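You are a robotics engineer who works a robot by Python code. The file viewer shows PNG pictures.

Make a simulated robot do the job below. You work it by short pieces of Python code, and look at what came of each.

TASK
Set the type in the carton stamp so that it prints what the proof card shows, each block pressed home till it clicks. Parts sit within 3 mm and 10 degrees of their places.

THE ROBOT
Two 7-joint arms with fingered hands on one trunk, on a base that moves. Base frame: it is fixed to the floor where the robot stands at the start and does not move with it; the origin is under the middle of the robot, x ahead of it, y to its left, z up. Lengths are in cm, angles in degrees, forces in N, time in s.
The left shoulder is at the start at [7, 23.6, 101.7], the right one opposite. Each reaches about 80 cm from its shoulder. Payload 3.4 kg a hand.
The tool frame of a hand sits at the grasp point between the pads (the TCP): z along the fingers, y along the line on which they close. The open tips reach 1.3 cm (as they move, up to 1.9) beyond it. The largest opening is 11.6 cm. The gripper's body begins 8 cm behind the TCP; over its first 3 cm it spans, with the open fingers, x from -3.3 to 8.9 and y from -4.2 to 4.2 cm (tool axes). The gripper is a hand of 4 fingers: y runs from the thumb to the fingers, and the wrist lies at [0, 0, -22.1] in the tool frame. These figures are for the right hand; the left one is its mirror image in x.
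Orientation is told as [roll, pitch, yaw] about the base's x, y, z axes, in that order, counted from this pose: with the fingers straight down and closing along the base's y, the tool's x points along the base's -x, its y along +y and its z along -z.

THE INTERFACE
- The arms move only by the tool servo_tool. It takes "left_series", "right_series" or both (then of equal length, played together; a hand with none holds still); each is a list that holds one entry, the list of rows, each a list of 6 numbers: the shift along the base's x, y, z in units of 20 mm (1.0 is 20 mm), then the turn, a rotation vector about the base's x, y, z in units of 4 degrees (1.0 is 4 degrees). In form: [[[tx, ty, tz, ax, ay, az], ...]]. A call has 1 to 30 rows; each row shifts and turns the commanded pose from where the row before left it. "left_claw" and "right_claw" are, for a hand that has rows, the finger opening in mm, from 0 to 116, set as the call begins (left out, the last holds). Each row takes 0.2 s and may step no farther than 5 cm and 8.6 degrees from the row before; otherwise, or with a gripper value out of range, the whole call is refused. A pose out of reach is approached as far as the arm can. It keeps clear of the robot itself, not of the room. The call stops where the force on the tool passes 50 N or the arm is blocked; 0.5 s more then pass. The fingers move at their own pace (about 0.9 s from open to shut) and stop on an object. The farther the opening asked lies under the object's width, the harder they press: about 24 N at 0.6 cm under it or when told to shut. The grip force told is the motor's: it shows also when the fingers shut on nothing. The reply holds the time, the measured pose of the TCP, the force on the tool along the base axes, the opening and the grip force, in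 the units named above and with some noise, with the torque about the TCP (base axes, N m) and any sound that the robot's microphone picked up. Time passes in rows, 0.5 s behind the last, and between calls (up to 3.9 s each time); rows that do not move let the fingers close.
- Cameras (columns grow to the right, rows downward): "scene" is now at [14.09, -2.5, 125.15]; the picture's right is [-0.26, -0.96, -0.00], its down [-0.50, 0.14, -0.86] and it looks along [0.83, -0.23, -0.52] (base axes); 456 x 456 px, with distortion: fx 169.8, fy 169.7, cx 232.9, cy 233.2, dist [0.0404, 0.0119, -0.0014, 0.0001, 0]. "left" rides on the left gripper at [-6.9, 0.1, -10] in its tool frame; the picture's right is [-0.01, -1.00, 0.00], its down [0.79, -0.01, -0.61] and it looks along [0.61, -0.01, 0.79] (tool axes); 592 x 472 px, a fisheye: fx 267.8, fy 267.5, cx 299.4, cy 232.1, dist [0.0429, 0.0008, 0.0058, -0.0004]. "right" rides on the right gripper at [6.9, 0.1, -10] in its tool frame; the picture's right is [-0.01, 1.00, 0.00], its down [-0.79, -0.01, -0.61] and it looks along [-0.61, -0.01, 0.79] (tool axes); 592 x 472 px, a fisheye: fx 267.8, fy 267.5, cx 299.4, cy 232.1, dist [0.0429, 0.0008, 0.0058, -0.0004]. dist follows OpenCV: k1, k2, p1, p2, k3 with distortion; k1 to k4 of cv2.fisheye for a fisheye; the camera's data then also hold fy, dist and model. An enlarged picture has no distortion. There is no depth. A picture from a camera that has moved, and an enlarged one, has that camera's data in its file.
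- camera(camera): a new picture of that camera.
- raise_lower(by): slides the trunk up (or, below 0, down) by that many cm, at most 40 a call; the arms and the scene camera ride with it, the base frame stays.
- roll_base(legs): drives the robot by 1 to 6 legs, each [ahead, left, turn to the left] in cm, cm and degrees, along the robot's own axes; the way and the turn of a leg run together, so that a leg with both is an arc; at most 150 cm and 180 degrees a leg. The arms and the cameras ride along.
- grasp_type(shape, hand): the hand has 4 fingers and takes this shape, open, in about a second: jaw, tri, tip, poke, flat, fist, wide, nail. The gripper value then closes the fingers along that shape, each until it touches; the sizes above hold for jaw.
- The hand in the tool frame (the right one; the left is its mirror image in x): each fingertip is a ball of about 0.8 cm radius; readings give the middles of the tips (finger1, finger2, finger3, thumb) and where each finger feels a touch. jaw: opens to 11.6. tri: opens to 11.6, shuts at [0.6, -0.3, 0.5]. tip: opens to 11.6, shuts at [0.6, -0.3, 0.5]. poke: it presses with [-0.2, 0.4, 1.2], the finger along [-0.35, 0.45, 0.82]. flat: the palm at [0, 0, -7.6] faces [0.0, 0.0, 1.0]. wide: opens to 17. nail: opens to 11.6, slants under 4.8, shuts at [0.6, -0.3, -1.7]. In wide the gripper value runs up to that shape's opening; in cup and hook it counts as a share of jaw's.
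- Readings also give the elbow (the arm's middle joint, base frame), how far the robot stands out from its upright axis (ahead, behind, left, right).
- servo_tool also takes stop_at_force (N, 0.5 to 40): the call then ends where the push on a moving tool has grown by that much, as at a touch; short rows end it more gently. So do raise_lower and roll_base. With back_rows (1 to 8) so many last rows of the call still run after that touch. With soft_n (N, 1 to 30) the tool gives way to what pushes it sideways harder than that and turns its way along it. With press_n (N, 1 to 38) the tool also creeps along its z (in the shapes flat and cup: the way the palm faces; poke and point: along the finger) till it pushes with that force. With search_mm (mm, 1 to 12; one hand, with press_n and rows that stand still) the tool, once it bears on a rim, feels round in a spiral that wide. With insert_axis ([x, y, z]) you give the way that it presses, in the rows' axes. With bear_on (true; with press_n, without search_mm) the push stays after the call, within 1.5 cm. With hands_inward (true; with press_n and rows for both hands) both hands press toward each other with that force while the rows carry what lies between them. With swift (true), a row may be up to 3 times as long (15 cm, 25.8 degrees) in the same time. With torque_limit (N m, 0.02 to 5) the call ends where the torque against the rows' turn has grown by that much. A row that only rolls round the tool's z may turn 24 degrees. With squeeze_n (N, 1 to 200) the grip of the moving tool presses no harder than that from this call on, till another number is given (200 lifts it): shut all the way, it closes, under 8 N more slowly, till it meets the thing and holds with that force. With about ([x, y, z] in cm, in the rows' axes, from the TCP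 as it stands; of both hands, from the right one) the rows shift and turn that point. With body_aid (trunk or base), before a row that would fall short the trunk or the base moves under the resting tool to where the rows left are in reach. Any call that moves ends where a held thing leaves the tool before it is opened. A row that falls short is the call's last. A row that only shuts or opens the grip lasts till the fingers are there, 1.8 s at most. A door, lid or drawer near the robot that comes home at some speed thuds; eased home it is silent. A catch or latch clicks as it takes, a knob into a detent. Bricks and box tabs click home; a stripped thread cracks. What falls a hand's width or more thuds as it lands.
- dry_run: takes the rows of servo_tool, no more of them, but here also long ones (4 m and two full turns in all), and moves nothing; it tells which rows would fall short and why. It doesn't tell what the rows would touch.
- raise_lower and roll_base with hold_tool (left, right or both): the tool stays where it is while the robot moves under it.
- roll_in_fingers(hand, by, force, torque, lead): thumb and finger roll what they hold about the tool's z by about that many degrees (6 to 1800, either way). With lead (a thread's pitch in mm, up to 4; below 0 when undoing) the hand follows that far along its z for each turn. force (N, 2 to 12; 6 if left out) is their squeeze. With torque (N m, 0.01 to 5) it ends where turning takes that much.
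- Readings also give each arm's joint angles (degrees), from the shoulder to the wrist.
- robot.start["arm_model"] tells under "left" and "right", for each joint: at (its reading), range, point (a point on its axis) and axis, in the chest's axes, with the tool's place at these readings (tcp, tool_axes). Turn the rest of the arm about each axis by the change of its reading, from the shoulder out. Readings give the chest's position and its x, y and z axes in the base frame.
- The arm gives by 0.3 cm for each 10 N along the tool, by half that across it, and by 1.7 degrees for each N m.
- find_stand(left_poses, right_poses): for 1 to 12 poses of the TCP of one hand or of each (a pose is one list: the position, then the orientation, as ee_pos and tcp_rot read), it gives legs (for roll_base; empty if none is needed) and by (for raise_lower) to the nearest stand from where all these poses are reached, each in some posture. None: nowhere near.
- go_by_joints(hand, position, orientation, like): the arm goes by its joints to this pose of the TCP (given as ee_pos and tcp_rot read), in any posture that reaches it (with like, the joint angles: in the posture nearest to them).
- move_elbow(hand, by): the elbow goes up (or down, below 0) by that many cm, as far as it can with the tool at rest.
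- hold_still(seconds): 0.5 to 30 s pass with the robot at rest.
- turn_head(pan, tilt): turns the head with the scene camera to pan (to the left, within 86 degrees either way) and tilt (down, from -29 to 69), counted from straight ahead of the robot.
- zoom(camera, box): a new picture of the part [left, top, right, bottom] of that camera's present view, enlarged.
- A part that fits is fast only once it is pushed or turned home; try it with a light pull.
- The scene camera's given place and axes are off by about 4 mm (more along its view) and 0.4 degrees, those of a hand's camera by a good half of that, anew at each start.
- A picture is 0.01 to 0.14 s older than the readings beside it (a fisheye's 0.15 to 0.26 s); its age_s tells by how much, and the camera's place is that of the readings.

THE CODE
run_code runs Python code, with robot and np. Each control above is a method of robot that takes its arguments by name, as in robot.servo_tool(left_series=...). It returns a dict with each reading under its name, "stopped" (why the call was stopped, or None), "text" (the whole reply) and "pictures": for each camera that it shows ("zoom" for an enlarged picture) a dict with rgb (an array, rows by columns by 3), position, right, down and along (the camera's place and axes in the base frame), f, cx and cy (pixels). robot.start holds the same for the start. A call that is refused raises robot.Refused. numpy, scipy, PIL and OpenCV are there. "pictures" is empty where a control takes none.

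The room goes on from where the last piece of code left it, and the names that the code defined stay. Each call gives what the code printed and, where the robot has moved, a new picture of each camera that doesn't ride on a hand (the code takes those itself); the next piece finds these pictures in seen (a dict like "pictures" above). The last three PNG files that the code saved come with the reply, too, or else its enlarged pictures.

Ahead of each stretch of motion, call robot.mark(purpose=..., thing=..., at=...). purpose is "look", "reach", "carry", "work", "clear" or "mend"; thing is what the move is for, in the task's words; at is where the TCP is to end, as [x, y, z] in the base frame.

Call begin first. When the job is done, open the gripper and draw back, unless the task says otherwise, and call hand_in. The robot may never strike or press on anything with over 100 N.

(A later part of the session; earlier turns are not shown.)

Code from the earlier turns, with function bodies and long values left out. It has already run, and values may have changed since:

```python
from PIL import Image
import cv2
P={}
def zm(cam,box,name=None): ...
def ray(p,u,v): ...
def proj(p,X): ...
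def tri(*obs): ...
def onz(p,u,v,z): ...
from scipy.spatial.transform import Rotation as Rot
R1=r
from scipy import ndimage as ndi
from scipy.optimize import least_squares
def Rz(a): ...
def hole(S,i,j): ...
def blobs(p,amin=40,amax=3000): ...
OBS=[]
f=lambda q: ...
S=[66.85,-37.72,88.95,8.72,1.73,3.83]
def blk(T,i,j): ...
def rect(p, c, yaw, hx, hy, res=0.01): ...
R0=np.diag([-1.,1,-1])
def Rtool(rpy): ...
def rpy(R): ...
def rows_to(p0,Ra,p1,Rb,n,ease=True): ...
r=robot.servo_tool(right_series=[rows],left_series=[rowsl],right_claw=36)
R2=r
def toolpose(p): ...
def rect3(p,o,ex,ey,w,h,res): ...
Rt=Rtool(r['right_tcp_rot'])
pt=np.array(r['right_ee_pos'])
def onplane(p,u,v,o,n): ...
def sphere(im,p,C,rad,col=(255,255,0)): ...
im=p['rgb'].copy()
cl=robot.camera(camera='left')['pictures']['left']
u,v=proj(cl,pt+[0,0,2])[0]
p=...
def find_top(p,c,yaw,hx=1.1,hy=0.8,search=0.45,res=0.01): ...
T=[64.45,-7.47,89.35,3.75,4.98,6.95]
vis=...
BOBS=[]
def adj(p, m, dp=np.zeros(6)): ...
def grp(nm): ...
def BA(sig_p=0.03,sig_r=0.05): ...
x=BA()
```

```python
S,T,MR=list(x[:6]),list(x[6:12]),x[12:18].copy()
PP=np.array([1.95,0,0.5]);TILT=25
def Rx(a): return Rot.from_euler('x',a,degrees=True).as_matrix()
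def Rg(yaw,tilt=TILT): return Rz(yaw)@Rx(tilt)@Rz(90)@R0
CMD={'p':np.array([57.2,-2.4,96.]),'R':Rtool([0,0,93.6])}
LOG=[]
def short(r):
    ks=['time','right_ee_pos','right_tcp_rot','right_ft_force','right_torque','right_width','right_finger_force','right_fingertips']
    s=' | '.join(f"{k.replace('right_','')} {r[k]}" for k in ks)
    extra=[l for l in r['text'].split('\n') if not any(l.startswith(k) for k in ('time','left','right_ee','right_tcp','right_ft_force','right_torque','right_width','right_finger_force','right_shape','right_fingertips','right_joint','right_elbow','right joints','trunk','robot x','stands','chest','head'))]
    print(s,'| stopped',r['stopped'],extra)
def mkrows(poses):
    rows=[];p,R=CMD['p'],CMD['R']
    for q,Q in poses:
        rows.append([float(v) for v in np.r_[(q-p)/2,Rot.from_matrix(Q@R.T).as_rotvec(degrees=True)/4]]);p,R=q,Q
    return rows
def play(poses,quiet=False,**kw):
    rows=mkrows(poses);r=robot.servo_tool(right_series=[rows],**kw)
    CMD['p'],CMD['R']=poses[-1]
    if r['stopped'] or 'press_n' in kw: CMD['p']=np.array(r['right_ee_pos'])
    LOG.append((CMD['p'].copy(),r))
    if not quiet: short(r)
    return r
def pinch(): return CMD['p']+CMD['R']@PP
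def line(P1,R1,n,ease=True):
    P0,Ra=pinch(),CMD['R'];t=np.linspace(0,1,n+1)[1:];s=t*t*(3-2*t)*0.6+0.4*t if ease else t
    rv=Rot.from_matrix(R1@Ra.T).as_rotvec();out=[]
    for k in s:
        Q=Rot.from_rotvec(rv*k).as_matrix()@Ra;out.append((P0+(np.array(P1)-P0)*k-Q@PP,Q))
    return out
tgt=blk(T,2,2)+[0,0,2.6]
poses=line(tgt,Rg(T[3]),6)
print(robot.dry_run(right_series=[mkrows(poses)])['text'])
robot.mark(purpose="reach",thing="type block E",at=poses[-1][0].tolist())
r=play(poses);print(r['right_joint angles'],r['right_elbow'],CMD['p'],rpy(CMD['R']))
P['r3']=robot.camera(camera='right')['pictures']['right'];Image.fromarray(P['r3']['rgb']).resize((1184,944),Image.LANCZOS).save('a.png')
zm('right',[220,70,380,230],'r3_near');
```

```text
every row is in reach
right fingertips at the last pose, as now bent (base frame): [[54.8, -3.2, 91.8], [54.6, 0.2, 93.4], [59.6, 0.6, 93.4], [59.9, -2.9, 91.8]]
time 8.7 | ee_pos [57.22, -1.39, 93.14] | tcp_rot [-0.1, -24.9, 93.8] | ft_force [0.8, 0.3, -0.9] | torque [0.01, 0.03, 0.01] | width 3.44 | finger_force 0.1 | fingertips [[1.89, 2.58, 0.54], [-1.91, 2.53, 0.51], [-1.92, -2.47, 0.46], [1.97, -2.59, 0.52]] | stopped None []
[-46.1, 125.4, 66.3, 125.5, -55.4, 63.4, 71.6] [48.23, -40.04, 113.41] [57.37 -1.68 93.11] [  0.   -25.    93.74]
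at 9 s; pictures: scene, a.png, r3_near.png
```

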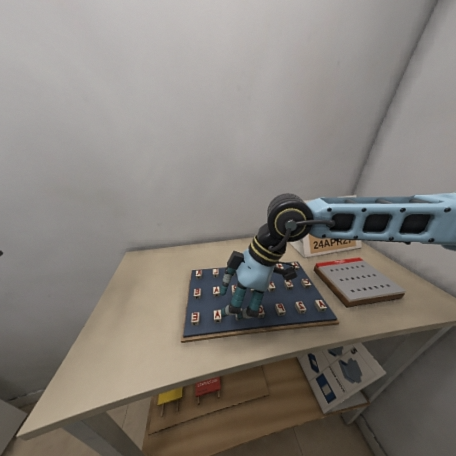

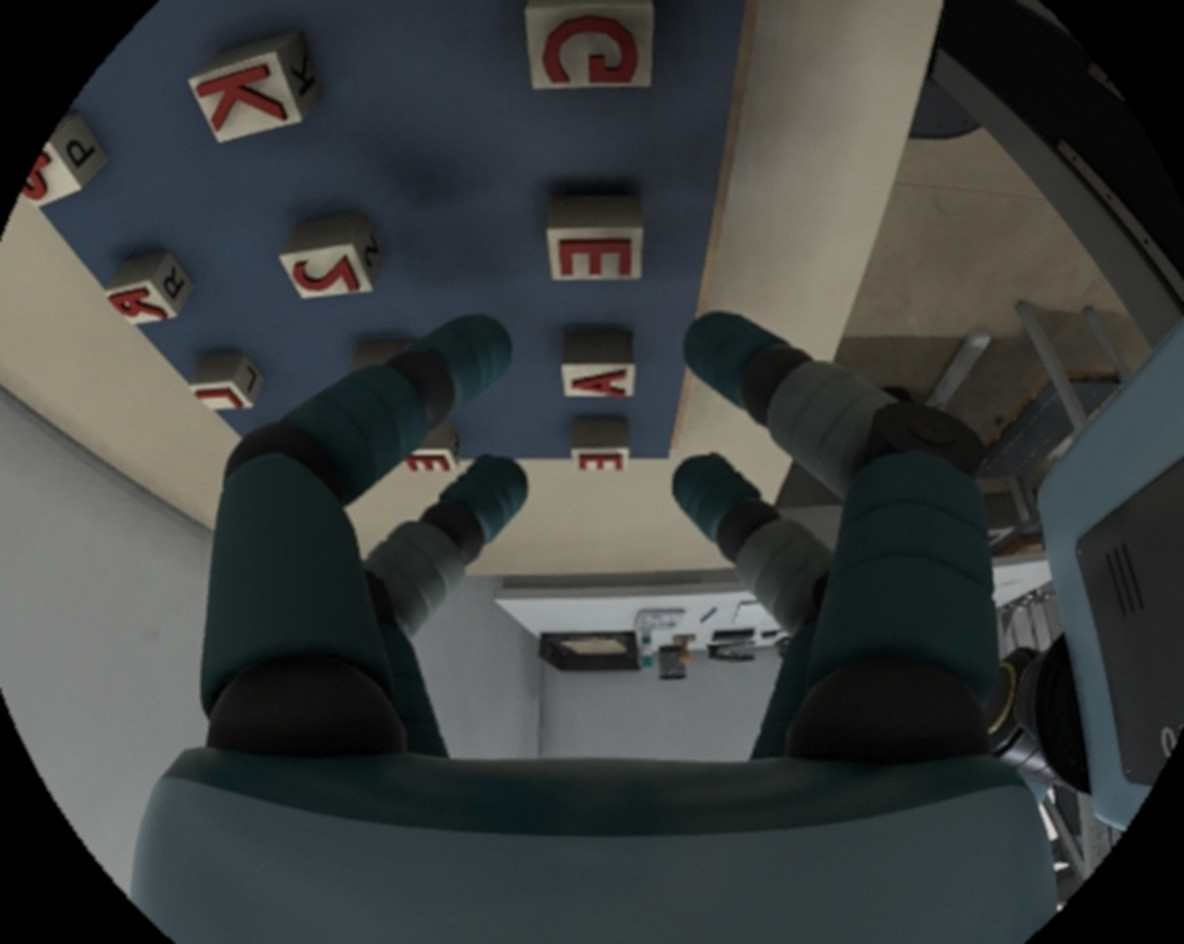

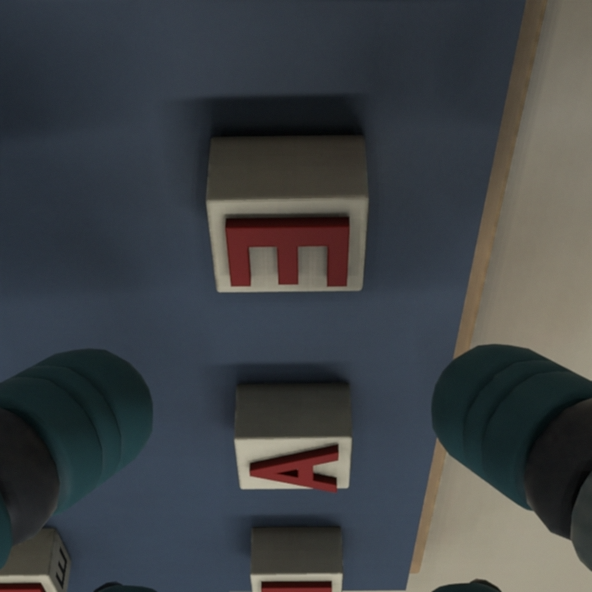

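```python
R3=r
zm('right',[80,0,230,160],'r3_mid');zm('right',[30,110,150,230],'r3_far');zm('right',[200,135,400,285],'r3_f')
MN_t=np.array([6.9,0.1,-10.])
for rr,nm in((robot.start,'r_stamp'),(R1,'r1_stamp'),(R2,'r2'),(R3,'r3')):
    Rt=Rtool(rr['right_tcp_rot']);print(nm,Rt.T@(P[nm]['position']-np.array(rr['right_ee_pos'])),np.round(Rot.from_matrix(Rt.T@toolpose(P[nm])).as_euler('xyz',degrees=True),2))
for nm,L in {'r3_near':[(2,2),(2,1)],'r3_mid':[(1,3),(1,2)],'r3_far':[(0,2),(0,1)]}.items():
    for i,j in L:
        pa=adj(P[nm],MR);c0=blk(T,i,j);c1,lx,ly,sg=find_top(pa,c0,T[3],search=0.35)
        print(nm,i,j,c1-c0,round(lx,3),round(ly,3),round(sg,1))
        if sg>4 and abs(lx-2.2)<0.08 and abs(ly-1.6)<0.08:BOBS.append((nm,i,j,*proj(pa,c1)[0]))
x=BA(0.05,0.05)
```

```text
r_stamp [  6.97   0.03 -10.11] [-37.27  -0.05  90.34]
r1_stamp [ 7.07  0.1  -9.99] [-37.37  -0.08  90.49]
r2 [ 6.86  0.2  -9.98] [-37.42   0.08  90.6 ]
r3 [  7.     0.15 -10.03] [-37.27  -0.2   90.59]
r3_near 2 2 [0.14 0.02 0.  ] 2.18 1.582 9.1
r3_near 2 1 [0.14 0.08 0.  ] 2.202 1.638 11.0
r3_mid 1 3 [0.04 0.01 0.  ] 2.173 1.581 11.1
r3_mid 1 2 [0.1  0.01 0.  ] 2.191 1.605 9.6
r3_far 0 2 [0.03 0.   0.  ] 2.221 1.604 3.6
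r3_far 0 1 [0.13 0.07 0.  ] 2.23 1.64 4.9
S [66.987, -37.936, 89.14, 8.534, 1.726, 3.82] [0.1  0.12 0.15 0.15 0.   0.01]
T [64.81, -7.73, 89.253, 3.716, 5.024, 7.021] [0.08 0.07 0.14 0.14 0.01 0.02]
mr [-0.17, 0.283, 0.256, 0.163, -0.21, 0.131] [0.07 0.11 0.11 0.07 0.1  0.11]
ms [0.337, -0.143, -0.218, 0.221, -0.17, 0.055] [0.15 0.19 0.15 0.13 0.16 0.13]
r [ 0.05  0.01 -0.    0.02 -0.02 -0.01]
r1 [-0.05 -0.02  0.09 -0.03 -0.02 -0.07]
r2 [ 0.06  0.03 -0.11  0.01 -0.01  0.03]
r3 [-0.06 -0.01  0.01 -0.06  0.    0.04]
s [ 0.    0.    0.    0.   -0.    0.01]
s1 [-0.   -0.01  0.   -0.   -0.   -0.  ]
rms 0.43387501517270516
at 9 s; pictures: r3_mid.png, r3_far.png, r3_f.png
```

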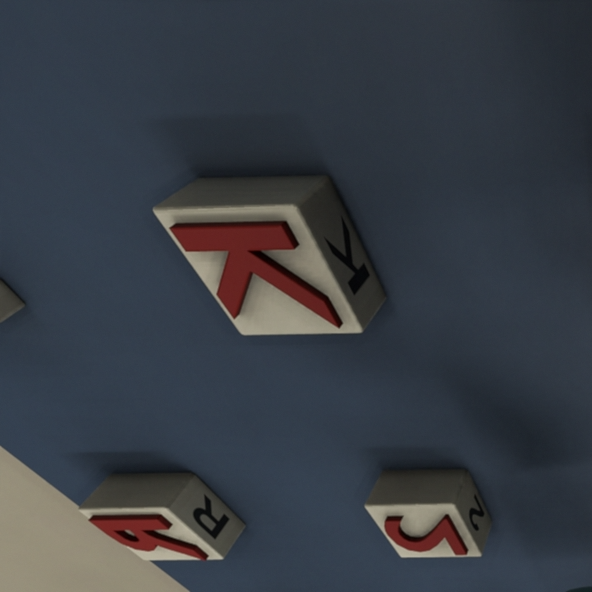

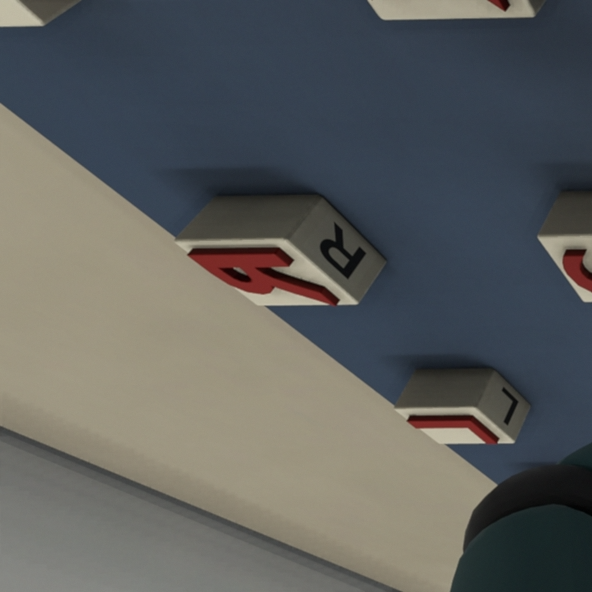

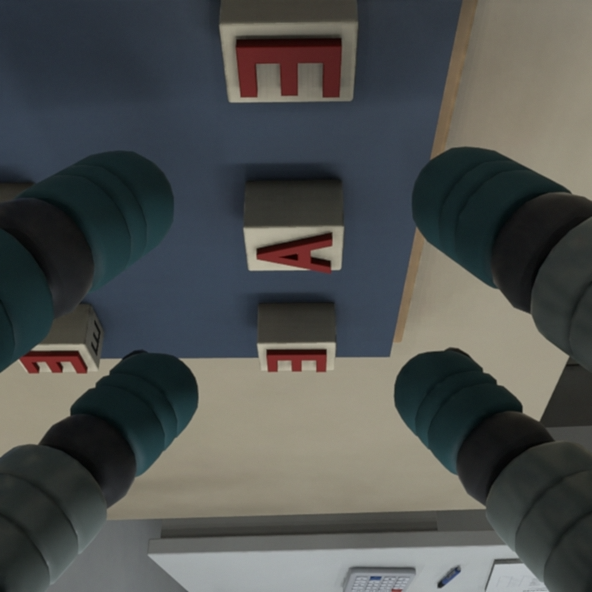

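```python
MROT=np.r_[0,0,0,0.16,-0.21,0.13]
def cam(p): return adj(p,MROT)
# camera in tool frame: nominal turn (mean of readings) with the mount's turn, place from the fingertip overlay
Rct=Rot.from_euler('xyz',[-37.33,-0.06,90.5],degrees=True).as_matrix()@Rot.from_rotvec(MROT[3:],degrees=True).as_matrix()
pct=np.array([6.87,0.0,-10.0])
def tool_of(pa):
    Rt=toolpose(pa)@Rct.T;return pa['position']-Rt@pct,Rt
pa=cam(P['r3_f']);pt,Rt=tool_of(pa);im=pa['rgb'].copy()
for t in [[1.92,2.55,.5],[-1.92,2.55,.5],[-1.92,-2.55,.5],[1.92,-2.55,.5]]: sphere(im,pa,pt+Rt@t,0.8)
Image.fromarray(im).resize((im.shape[1]*2,im.shape[0]*2),Image.LANCZOS).save('a.png')
for g in ('r1','r2','r3'):
    o=[a for a in BOBS if grp(a[0])==g]
    f=lambda q:np.concatenate([proj(cam(P[n]),blk([*q,5,7],i,j))[0]-(u,v) for n,i,j,u,v in o])
    s=least_squares(f,T[:4],loss='soft_l1');print(g,np.round(s.x,3).tolist(),np.std(s.fun))
T3=[*s.x,5,7]
print('pinch now',pt+Rt@PP,'rpy',rpy(Rt),'block',blk(T3,2,2),'cmd pinch',pinch())
# block height from the side face of the E
pa=cam(P['r3_near']);side=blk(T3,2,2)+Rz(T3[3])@[0,-0.8,0]
for v in (137,200):print(onplane(pa,288,v,side,Rz(T3[3])[:,1])-side)
print('type face',onplane(pa,288,218,side+Rz(T3[3])@[0,0.2,0],Rz(T3[3])[:,1])-side)
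```

```text
r1 [64.399, -7.637, 89.335, 3.813] 0.2449406587523642
r2 [64.568, -8.159, 89.461, 3.662] 0.17131177675895565
r3 [64.695, -8.09, 89.153, 3.624] 1.0736288903705455
pinch now [57.21 -3.09 91.83] rpy [ -0.2  -24.84  93.7 ] block [57.39 -3.54 89.15] cmd pinch [57.47 -3.23 91.83]
[ 0.   0.  -1.3]
[-0.   -0.    0.04]
type face [-0.01  0.2   0.14]
at 9 s; pictures: a.png
```

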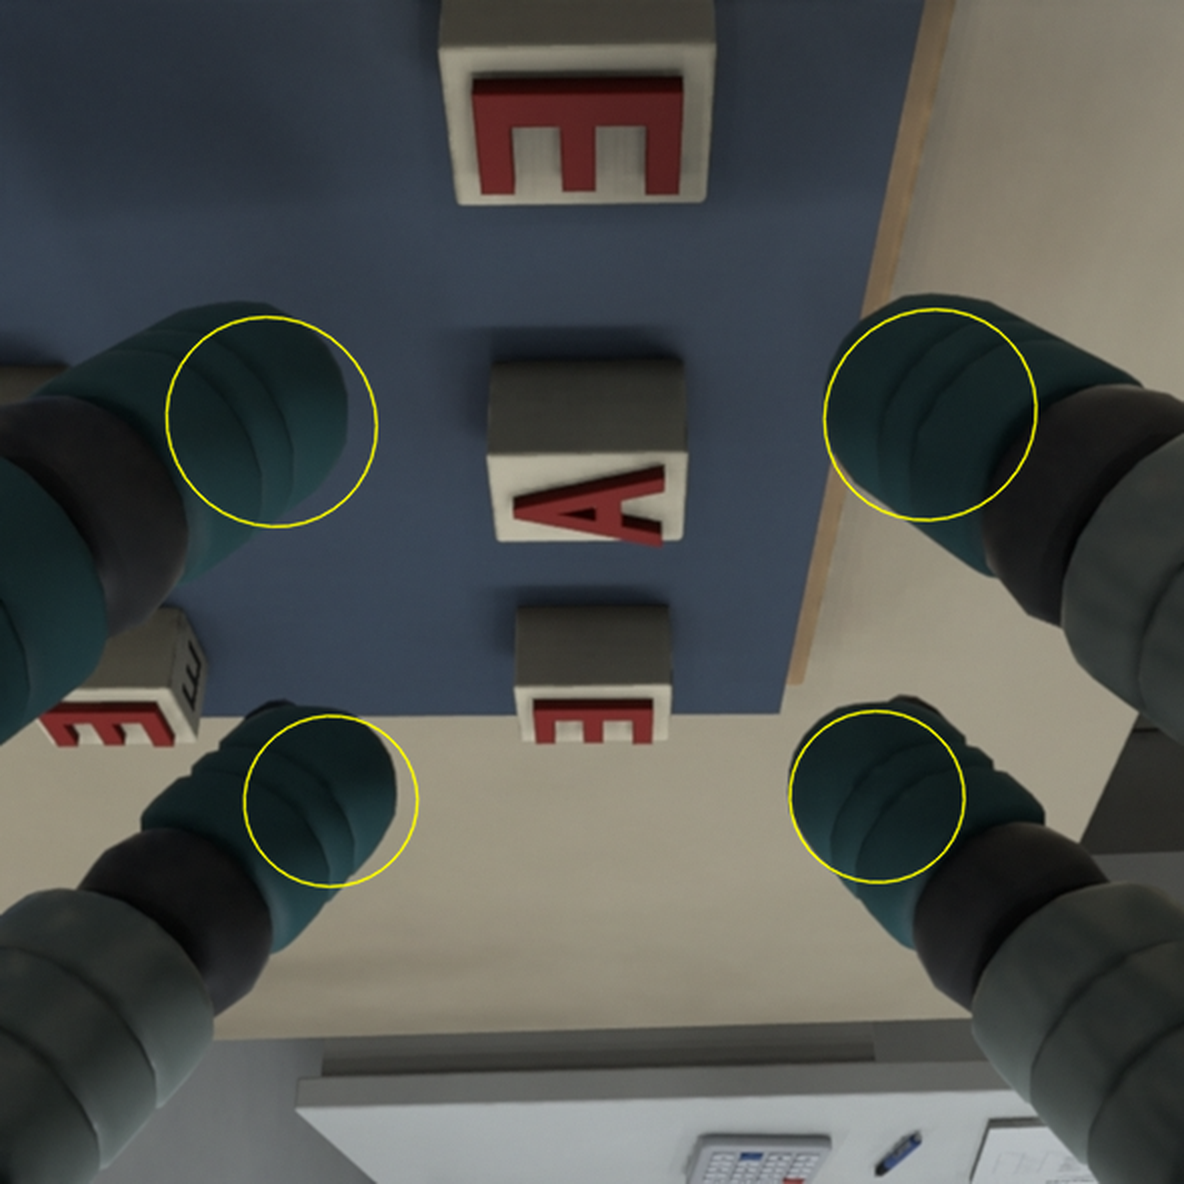

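```python
pct=np.array([6.81,0.11,-10.05])
pa=cam(P['r3_f']);pt,Rt=tool_of(pa)
def box(im,p,c,R,hx=1.1,hy=0.8,h=1.35,col=(0,255,0)):
    V=np.array([[sx*hx,sy*hy,z] for z in(0,-h) for sx,sy in((1,1),(1,-1),(-1,-1),(-1,1))])@R.T+c
    uv=np.round(proj(p,V)*16).astype(np.int32)
    for a_,b_ in[(0,1),(1,2),(2,3),(3,0),(4,5),(5,6),(6,7),(7,4),(0,4),(1,5),(2,6),(3,7)]: cv2.line(im,tuple(uv[a_].tolist()),tuple(uv[b_].tolist()),col,1,cv2.LINE_AA,4)
def up(p,k=2):
    q=dict(p);q['rgb']=cv2.resize(p['rgb'],None,fx=k,fy=k,interpolation=cv2.INTER_CUBIC);q['f']=p['f']*k;q['cx']=(p['cx']+.5)*k-.5;q['cy']=(p['cy']+.5)*k-.5;return q
def zat(camera,X,hw,name=None,full=None):
    f=full or robot.camera(camera=camera)['pictures'][camera];u,v=proj(f,X)[0];H,W=f['rgb'].shape[:2]
    u=min(max(u,hw),W-hw);v=min(max(v,hw),H-hw)
    p=zm(camera,[int(u-hw),int(v-hw),int(u-hw)+2*hw,int(v-hw)+2*hw])
    if name:P[name]=p
    return p
for camn,nm,hw,L in(('scene','s3_a',36,[(2,1),(2,2),(2,3),(2,4)]),('left','l3_a',40,[(2,0),(2,1),(2,2),(2,3)])):
    p=zat(camn,blk(T3,2,2)+[0,0,1],hw,nm);dl=[]
    for i,j in L:
        c1,lx,ly,sg=find_top(p,blk(T3,i,j),T3[3],search=0.6);print(nm,i,j,c1-blk(T3,i,j),round(lx,2),round(ly,2),round(sg,1))
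        if sg>3 and abs(lx-2.2)<.15 and abs(ly-1.6)<.15:dl.append(c1-blk(T3,i,j))
    dl=np.median(dl,0) if dl else np.zeros(3);q=up(p);im=q['rgb']
    for i,j in L: box(im,q,blk(T3,i,j)+dl,Rz(T3[3]))
    for t in [[1.92,2.55,.5],[-1.92,2.55,.5],[-1.92,-2.55,.5],[1.92,-2.55,.5]]: sphere(im,q,pt+Rt@t+dl,0.8)
    Image.fromarray(im).save(nm+'x.png')
```

```text
s3_a 2 1 [-0.14  0.53  0.  ] 2.16 1.57 11.0
s3_a 2 2 [-0.36  0.51  0.  ] 2.23 1.5 0.1
s3_a 2 3 [-0.13  0.6   0.  ] 2.17 1.62 0.1
s3_a 2 4 [nan nan nan] nan nan 0.0
l3_a 2 0 [-0.06 -0.67  0.  ] 2.18 1.6 0.4
l3_a 2 1 [-0.06 -0.37  0.  ] 2.17 1.61 0.4
l3_a 2 2 [-0.03 -0.63  0.  ] 2.18 1.63 0.2
l3_a 2 3 [nan nan nan] 2.18 nan -0.2
at 9 s; pictures: s3_ax.png, l3_ax.png
```

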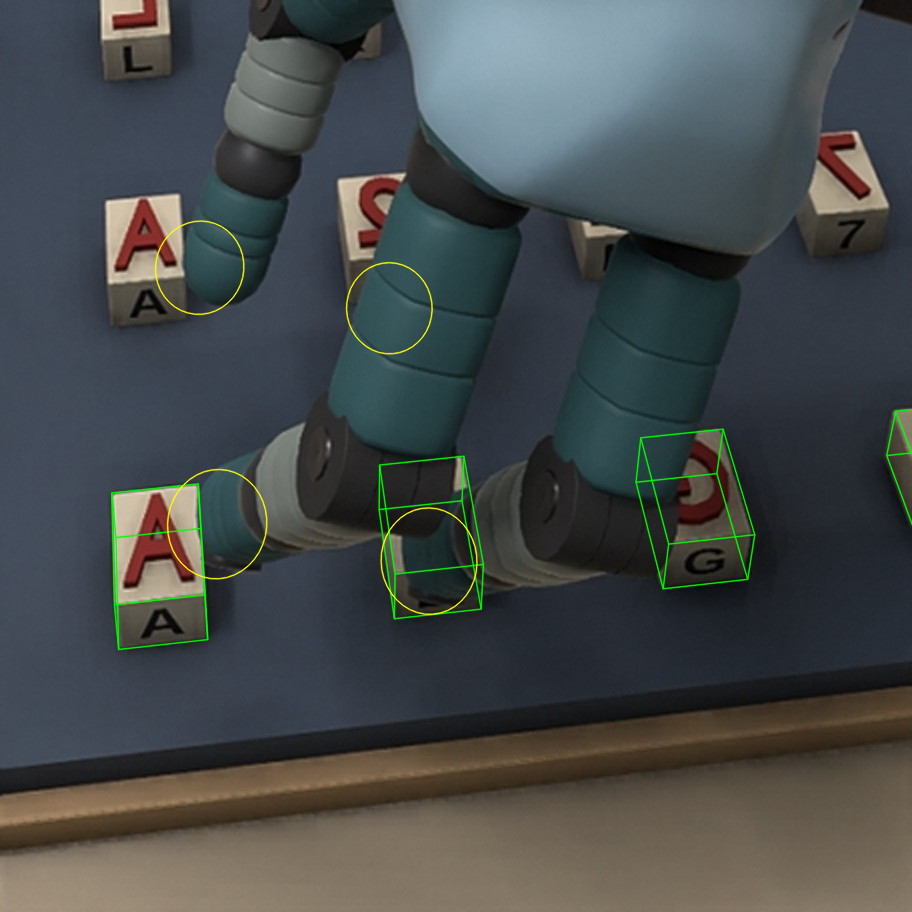

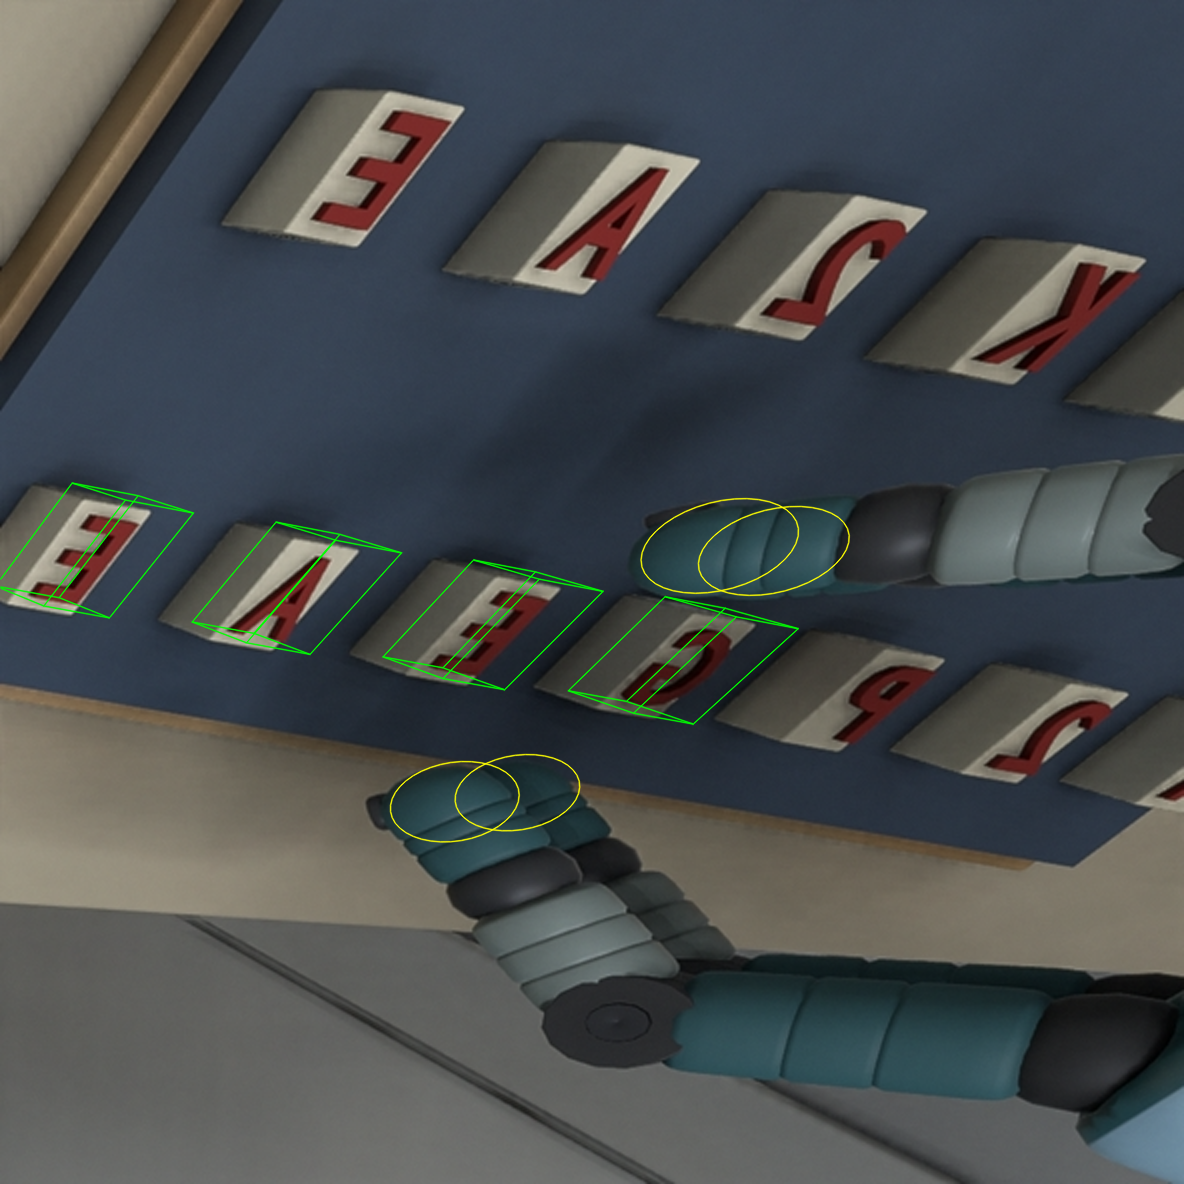

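```python
RctN=Rot.from_euler('xyz',[-37.33,-0.06,90.5],degrees=True).as_matrix();pctN=np.array([6.93,0.1,-10.0])
def tool_of(p):   # tool pose from a RAW picture's camera data
    Rc=toolpose(adj(p,np.zeros(6)));Rt=Rc@RctN.T;return p['position']-Rt@pctN,Rt
TIPOBS=[('r3_f',[1.92,0,.5],(586/2-.25,406/2-.25),2.0),('r3_f',[-1.92,0,.5],(593/2-.25,789/2-.25),2.0)]
STIP=[('s3_a','r3_f',[-1.92,-2.55,.5],(228/2,262/2),2.5)]
BOBS.append(('s3_a',2,1,*proj(P['s3_a'],find_top(P['s3_a'],blk(T3,2,1),T3[3],search=0.6)[0])[0]))
for nm in('s1_trayL','s1_trayR'):
    for i in range(3):
        for j in (range(0,4) if nm[-1]=='L' else range(3,7)):
            c1,lx,ly,sg=find_top(P[nm],blk(T3,i,j)+[-0.13,0.53,0],T3[3],search=0.3)
            if sg>4 and abs(lx-2.2)<0.08 and abs(ly-1.6)<0.08:BOBS.append((nm,i,j,*proj(P[nm],c1)[0]))
def grp(nm): g=nm.split('_')[0];return 's1' if g=='s3' else g
def BA(sig_p=0.05,sig_r=0.05):
    names=sorted({o[0] for o in OBS+BOBS});G=sorted({grp(n) for n in names})
    def f(x):
        S_,T_,mr,ms=x[:6],x[6:12],x[12:18],x[18:24];D={g:x[24+6*k:30+6*k] for k,g in enumerate(G)}
        Q={n:adj(P[n],mr if n[0]=='r' else ms,D[grp(n)]) for n in names};res=[]
        for n in names:
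            for O,fn,M in((OBS,hole,S_),(BOBS,blk,T_)):
                o=[a for a in O if a[0]==n]
                if o:
                    W=np.array([fn(M,a[1],a[2]) for a in o]);res.append(((proj(Q[n],W)-np.array([a[3:5] for a in o]))/0.7).ravel())
        for n,t,uv,sg in TIPOBS:
            pt,Rt=tool_of(P[n]);res.append((proj(adj(P[n],mr),pt+Rt@t)[0]-uv)/sg)
        for n,n2,t,uv,sg in STIP:
            pt,Rt=tool_of(P[n2]);res.append((proj(Q[n],pt+Rt@t+D[grp(n2)][:3])[0]-uv)/sg)
        res+= [mr[:3]/[0.2,0.2,0.5],mr[3:]/0.25,ms[:3]/[.4,.4,.8],ms[3:]/0.4]+[np.r_[v[:3]/sig_p,v[3:]/sig_r] for v in D.values()]
        return np.concatenate(res)
    s=least_squares(f,np.r_[S,T,np.zeros(12+6*len(G))],loss='soft_l1',f_scale=2)
    x=s.x;sd=np.sqrt(np.diag(np.linalg.inv(s.jac.T@s.jac)))
    for nm,k in(('S',0),('T',6),('mr',12),('ms',18)):print(nm,np.round(x[k:k+6],3).tolist(),sd[k:k+6])
    for k,g in enumerate(G):print(g,x[24+6*k:30+6*k])
    print('rms',np.std(s.fun),s.fun[-(12+6*len(G))-6:-(12+6*len(G))]);return x
x=BA()
S,T,MR,MS=list(x[:6]),list(x[6:12]),x[12:18].copy(),x[18:24].copy()
def cam(p): return adj(p,MR)
TIPS=[[1.92,2.55,.5],[-1.92,2.55,.5],[-1.92,-2.55,.5],[1.92,-2.55,.5]]
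pt,Rt=tool_of(P['r3_f']);out=[]
for q in (up(cam(P['r3_f']),1),up(adj(P['s3_a'],MS),1.3)):
    im=q['rgb'].copy()
    for t in TIPS: sphere(im,q,pt+Rt@t,0.8)
    for j in range(4): box(im,q,blk(T,2,j),Rz(T[3]))
    out.append(cv2.resize(im,(800,800),interpolation=cv2.INTER_CUBIC))
Image.fromarray(np.hstack(out)).save('a.png')
```

```text
S [66.882, -37.769, 88.96, 8.605, 1.722, 3.81] [0.09 0.08 0.08 0.13 0.   0.01]
T [64.674, -7.654, 89.054, 3.803, 5.006, 7.001] [0.05 0.06 0.08 0.12 0.01 0.02]
mr [-0.017, 0.113, 0.467, 0.173, -0.206, 0.044] [0.03 0.04 0.07 0.06 0.09 0.1 ]
ms [0.315, 0.022, -0.163, 0.168, -0.24, 0.076] [0.09 0.11 0.1  0.09 0.12 0.09]
r [ 0.04 -0.01 -0.    0.01 -0.02 -0.02]
r1 [-0.1  -0.04  0.07 -0.04 -0.01 -0.08]
r2 [ 0.09  0.11 -0.1   0.03 -0.01  0.04]
r3 [-0.03 -0.03  0.02 -0.06 -0.    0.04]
s [ 0.   -0.    0.   -0.   -0.01  0.01]
s1 [-0.01 -0.   -0.    0.    0.   -0.  ]
rms 0.45711810058495833 [ 0.83 -1.77  0.24  1.18 -2.1  -0.58]
at 9 s; pictures: a.png
```

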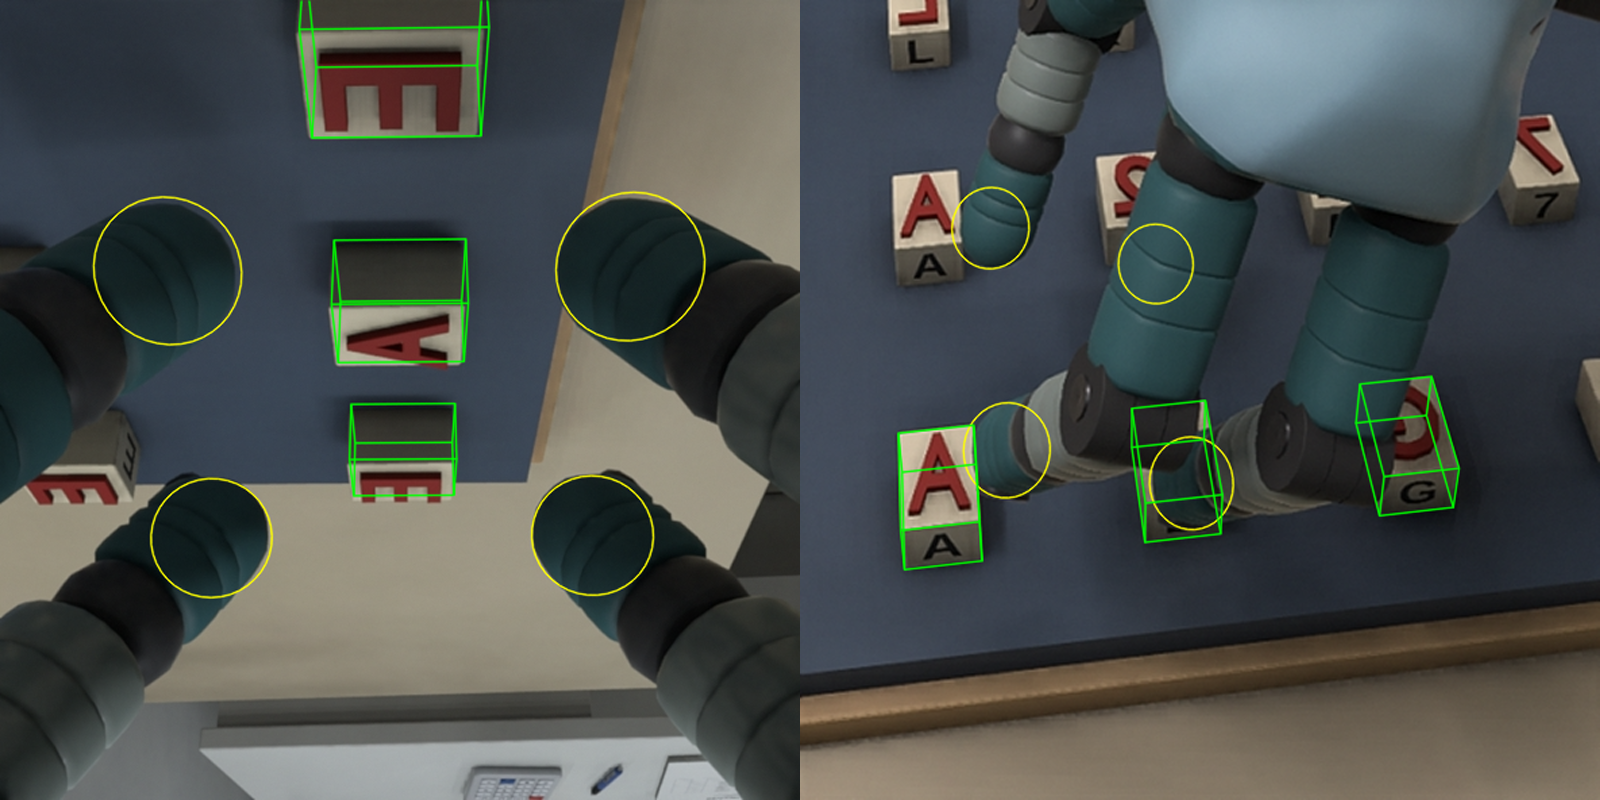

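```python
pt,Rt=tool_of(P['r3_f']);now=pt+Rt@PP+x[24+18:24+21]
goal=blk(T,2,2)+[0,0.05,-0.38];print(now,goal,pinch())
tg=pinch()+(goal-now)
poses=line(tg,CMD['R'],4)
robot.mark(purpose="reach",thing="type block E",at=poses[-1][0].tolist())
r=play(poses,stop_at_force=6)
p=zm('right',[200,100,400,250],'r4_f');q=up(cam(p),2);pt,Rt=tool_of(p);im=q['rgb']
for t in TIPS: sphere(im,q,pt+Rt@t,0.8)
box(im,q,blk(T,2,2),Rz(T[3]));Image.fromarray(im).save('a.png')
print('pinch-goal',pt+Rt@PP-goal, find_top(cam(p),blk(T,2,2),T[3],search=0.3))
zat('scene',blk(T,2,2),30,'s4');Image.fromarray(P['s4']['rgb']).save('b.png')
```

```text
[57.28 -3.06 91.87] [57.36 -3.07 88.67] [57.47 -3.23 91.83]
time 10.4 | ee_pos [57.28, -1.59, 89.87] | tcp_rot [-0.1, -24.9, 93.7] | ft_force [-0.8, -0.3, 1.1] | torque [-0.03, 0.08, -0.02] | width 3.44 | finger_force 0.0 | fingertips [[1.88, 2.5, 0.48], [-1.91, 2.53, 0.51], [-1.92, -2.47, 0.46], [1.97, -2.59, 0.52]] | stopped None ['right_touch: [[2.33, 2.82, 1.39], -, -, -]']
pinch-goal [ 0.05 -0.1  -0.09] (array([57.41, -3.43, 89.05]), np.float64(2.1075905374264194), np.float64(1.6776646310010737), np.float64(0.06438711491155402))
at 10 s; pictures: scene, r4_f.png, a.png, b.png
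```

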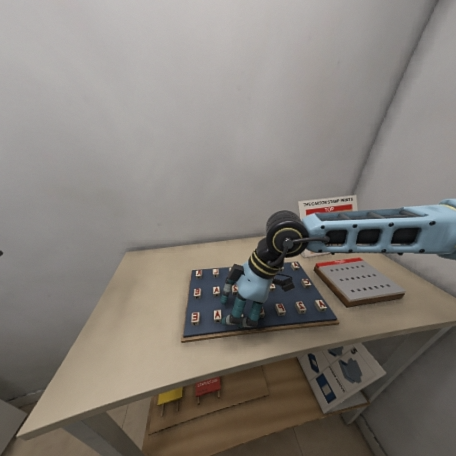

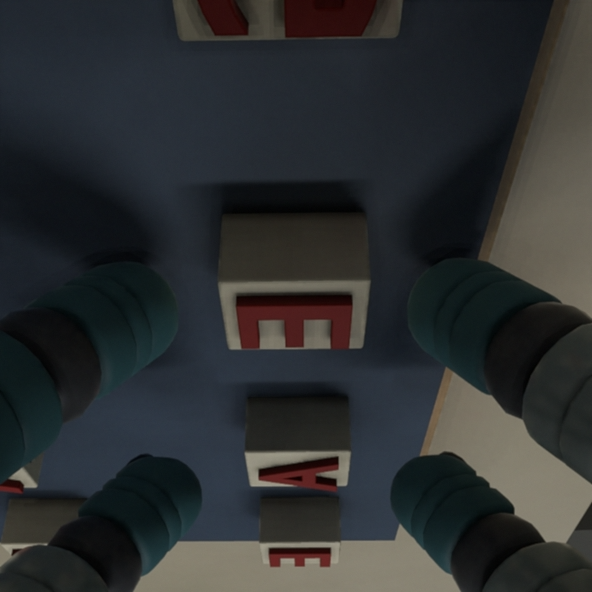

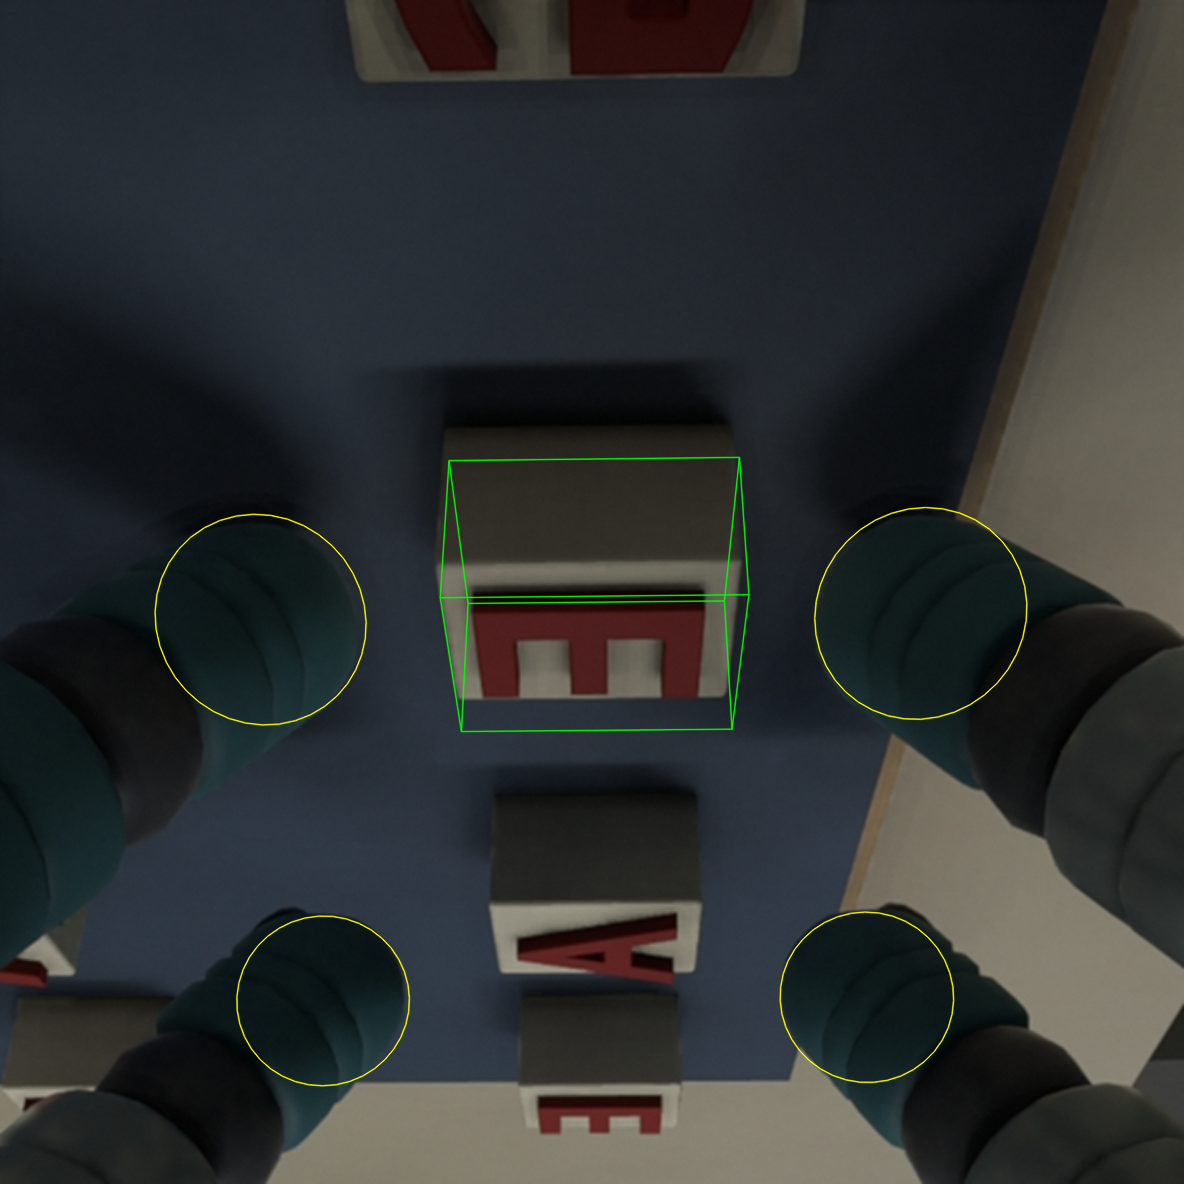

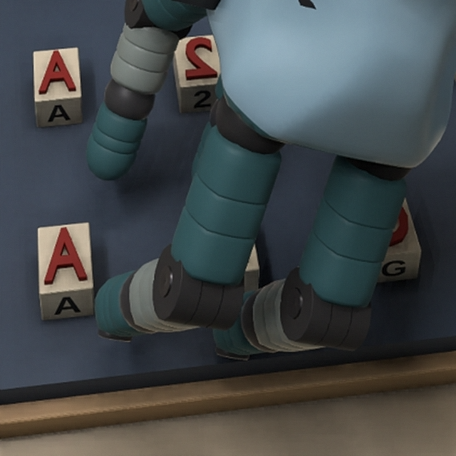

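```python
p=zm('right',[200,100,400,250]);print(p['age_s'],P['r4_f']['age_s'],p['position'],P['r4_f']['position'],np.abs(p['rgb'].astype(int)-P['r4_f']['rgb']).mean())
pt,Rt=tool_of(p)
c1,lx,ly,sg=find_top(cam(p),blk(T,2,2)+[0,-0.3,0],T[3],search=0.3);print(c1-blk(T,2,2),lx,ly,sg)
Image.fromarray(np.hstack([p['rgb'],P['r4_f']['rgb']])).save('a.png')
```

```text
0.2 0.2 [ 57.86 -12.1   96.01] [ 57.86 -12.1   96.01] 4.316172274470416
[ 0.06 -0.38  0.  ] 2.10907502744657 1.527279863262872 8.75775683185553
at 10 s; pictures: a.png
```

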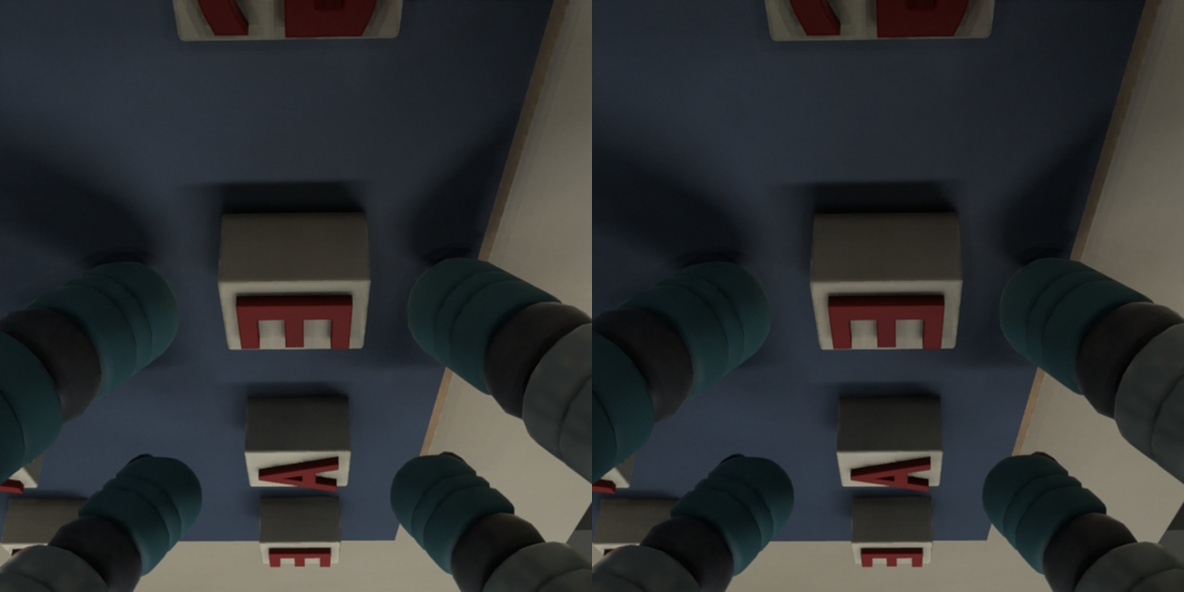

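```python
def still(poses,n=2): return poses+[poses[-1]]*n
robot.mark(purpose="reach",thing="type block E",at=(CMD['p']+[0,0,0.08]).tolist())
r=play(still(line(pinch()+[0,0,0.08],CMD['R'],1),2),right_claw=15)
p=zm('right',[240,130,360,250],'r5_f');q=up(cam(p),2);pt,Rt=tool_of(p);im=q['rgb']
for t in r['right_fingertips']: sphere(im,q,pt+Rt@t,0.8)
box(im,q,blk(T,2,2),Rz(T[3]));Image.fromarray(im).save('a.png')
print('pinch-block',pt+Rt@PP-blk(T,2,2), find_top(cam(p),blk(T,2,2),T[3],search=0.3))
zat('scene',blk(T,2,2),30,'s5');Image.fromarray(P['s5']['rgb']).save('b.png')
```

```text
time 11.6 | ee_pos [57.28, -1.51, 90.03] | tcp_rot [-0.1, -24.9, 93.7] | ft_force [0.8, 0.0, -0.6] | torque [0.0, 0.0, 0.04] | width 1.76 | finger_force 4.2 | fingertips [[1.89, 1.8, 0.55], [-1.93, 1.05, 0.12], [-1.91, -0.99, 0.25], [2.01, -1.59, 0.46]] | stopped None ['right_mean force: [0.26, -0.03, 0.53]', 'right_touch: [[1.76, 1.16, 0.4], -, -, [1.92, -1.09, 0.55]]']
pinch-block [-0.09 -0.06 -0.26] (array([57.17, -2.93, 89.05]), np.float64(2.2149251794237226), np.float64(1.6368934885368833), np.float64(7.174472149657944))
at 12 s; pictures: scene, r5_f.png, a.png, b.png
```

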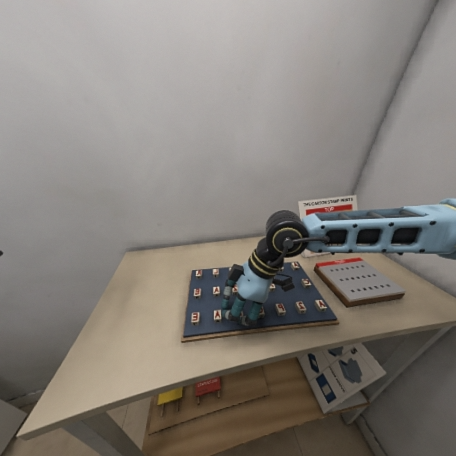

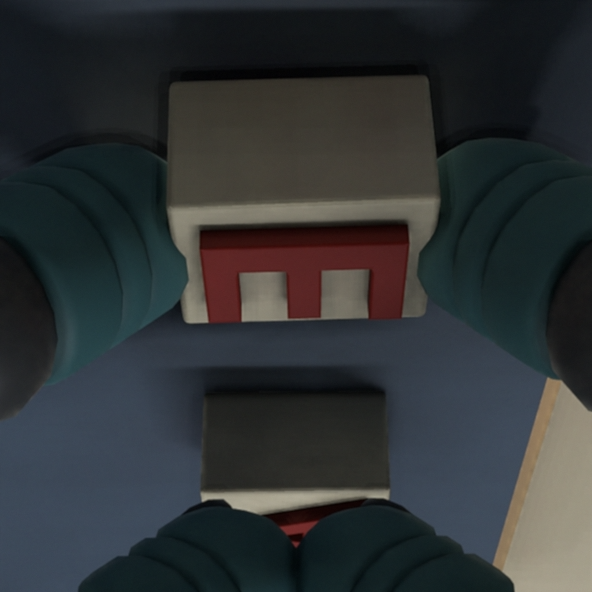

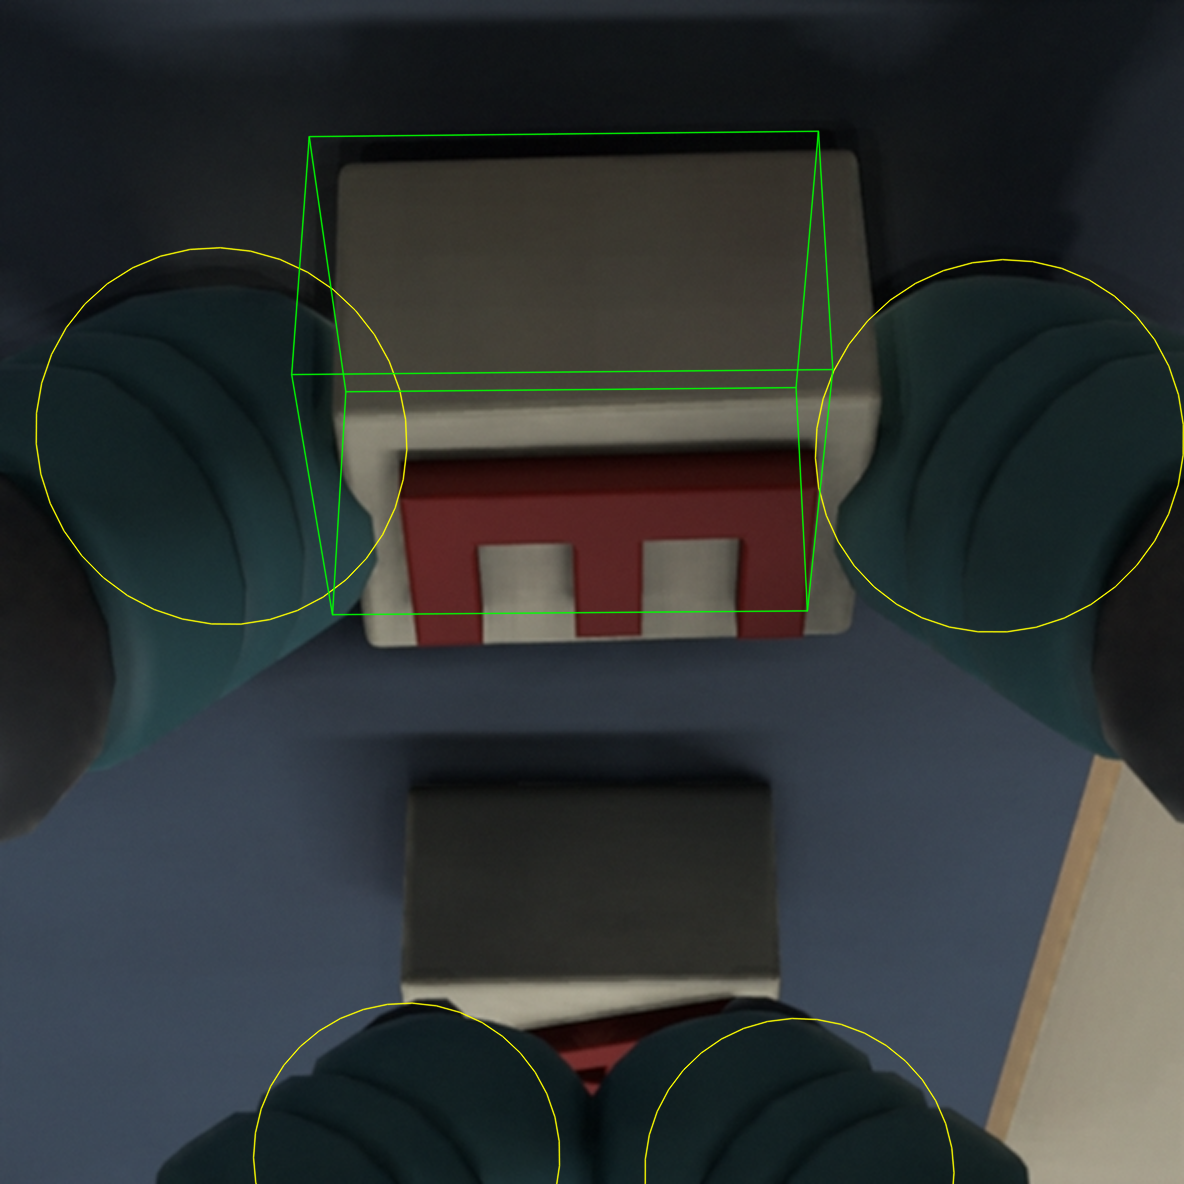

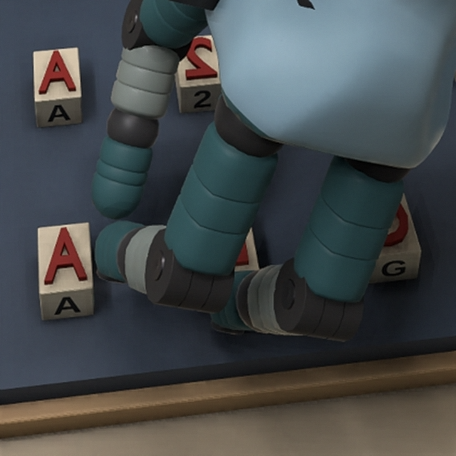

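```python
robot.mark(purpose="carry",thing="type block E",at=(CMD['p']+[0,0,4.2]).tolist())
r=play(still(line(pinch()+[0,0,4.2],CMD['R'],5),2))
p=zm('right',[240,115,360,235],'r6_f');Image.fromarray(up(p)['rgb']).save('a.png')
zm('right',[200,10,400,210],'r6_w')
pt,Rt=tool_of(p);print(pt+Rt@PP,pinch())
zat('left',pt+Rt@PP-[0,0,1],25,'l6');Image.fromarray(P['l6']['rgb']).save('b.png')
```

```text
time 13.3 | ee_pos [57.32, -1.65, 94.28] | tcp_rot [-0.1, -24.9, 93.7] | ft_force [0.5, -0.3, -0.2] | torque [0.0, 0.03, 0.03] | width 1.7 | finger_force 3.8 | fingertips [[1.87, 1.95, 0.51], [-1.87, 1.34, 0.32], [-1.83, -1.09, 0.34], [2.01, -1.59, 0.46]] | stopped None ['right_mean force: [0.13, -0.35, 0.31]', 'right_touch: [[1.85, 1.3, 0.54], -, -, [1.94, -0.89, 0.51]]']
[57.35 -3.24 92.99] [57.55 -3.25 92.92]
at 13 s; pictures: scene, a.png, r6_w.png, b.png
```

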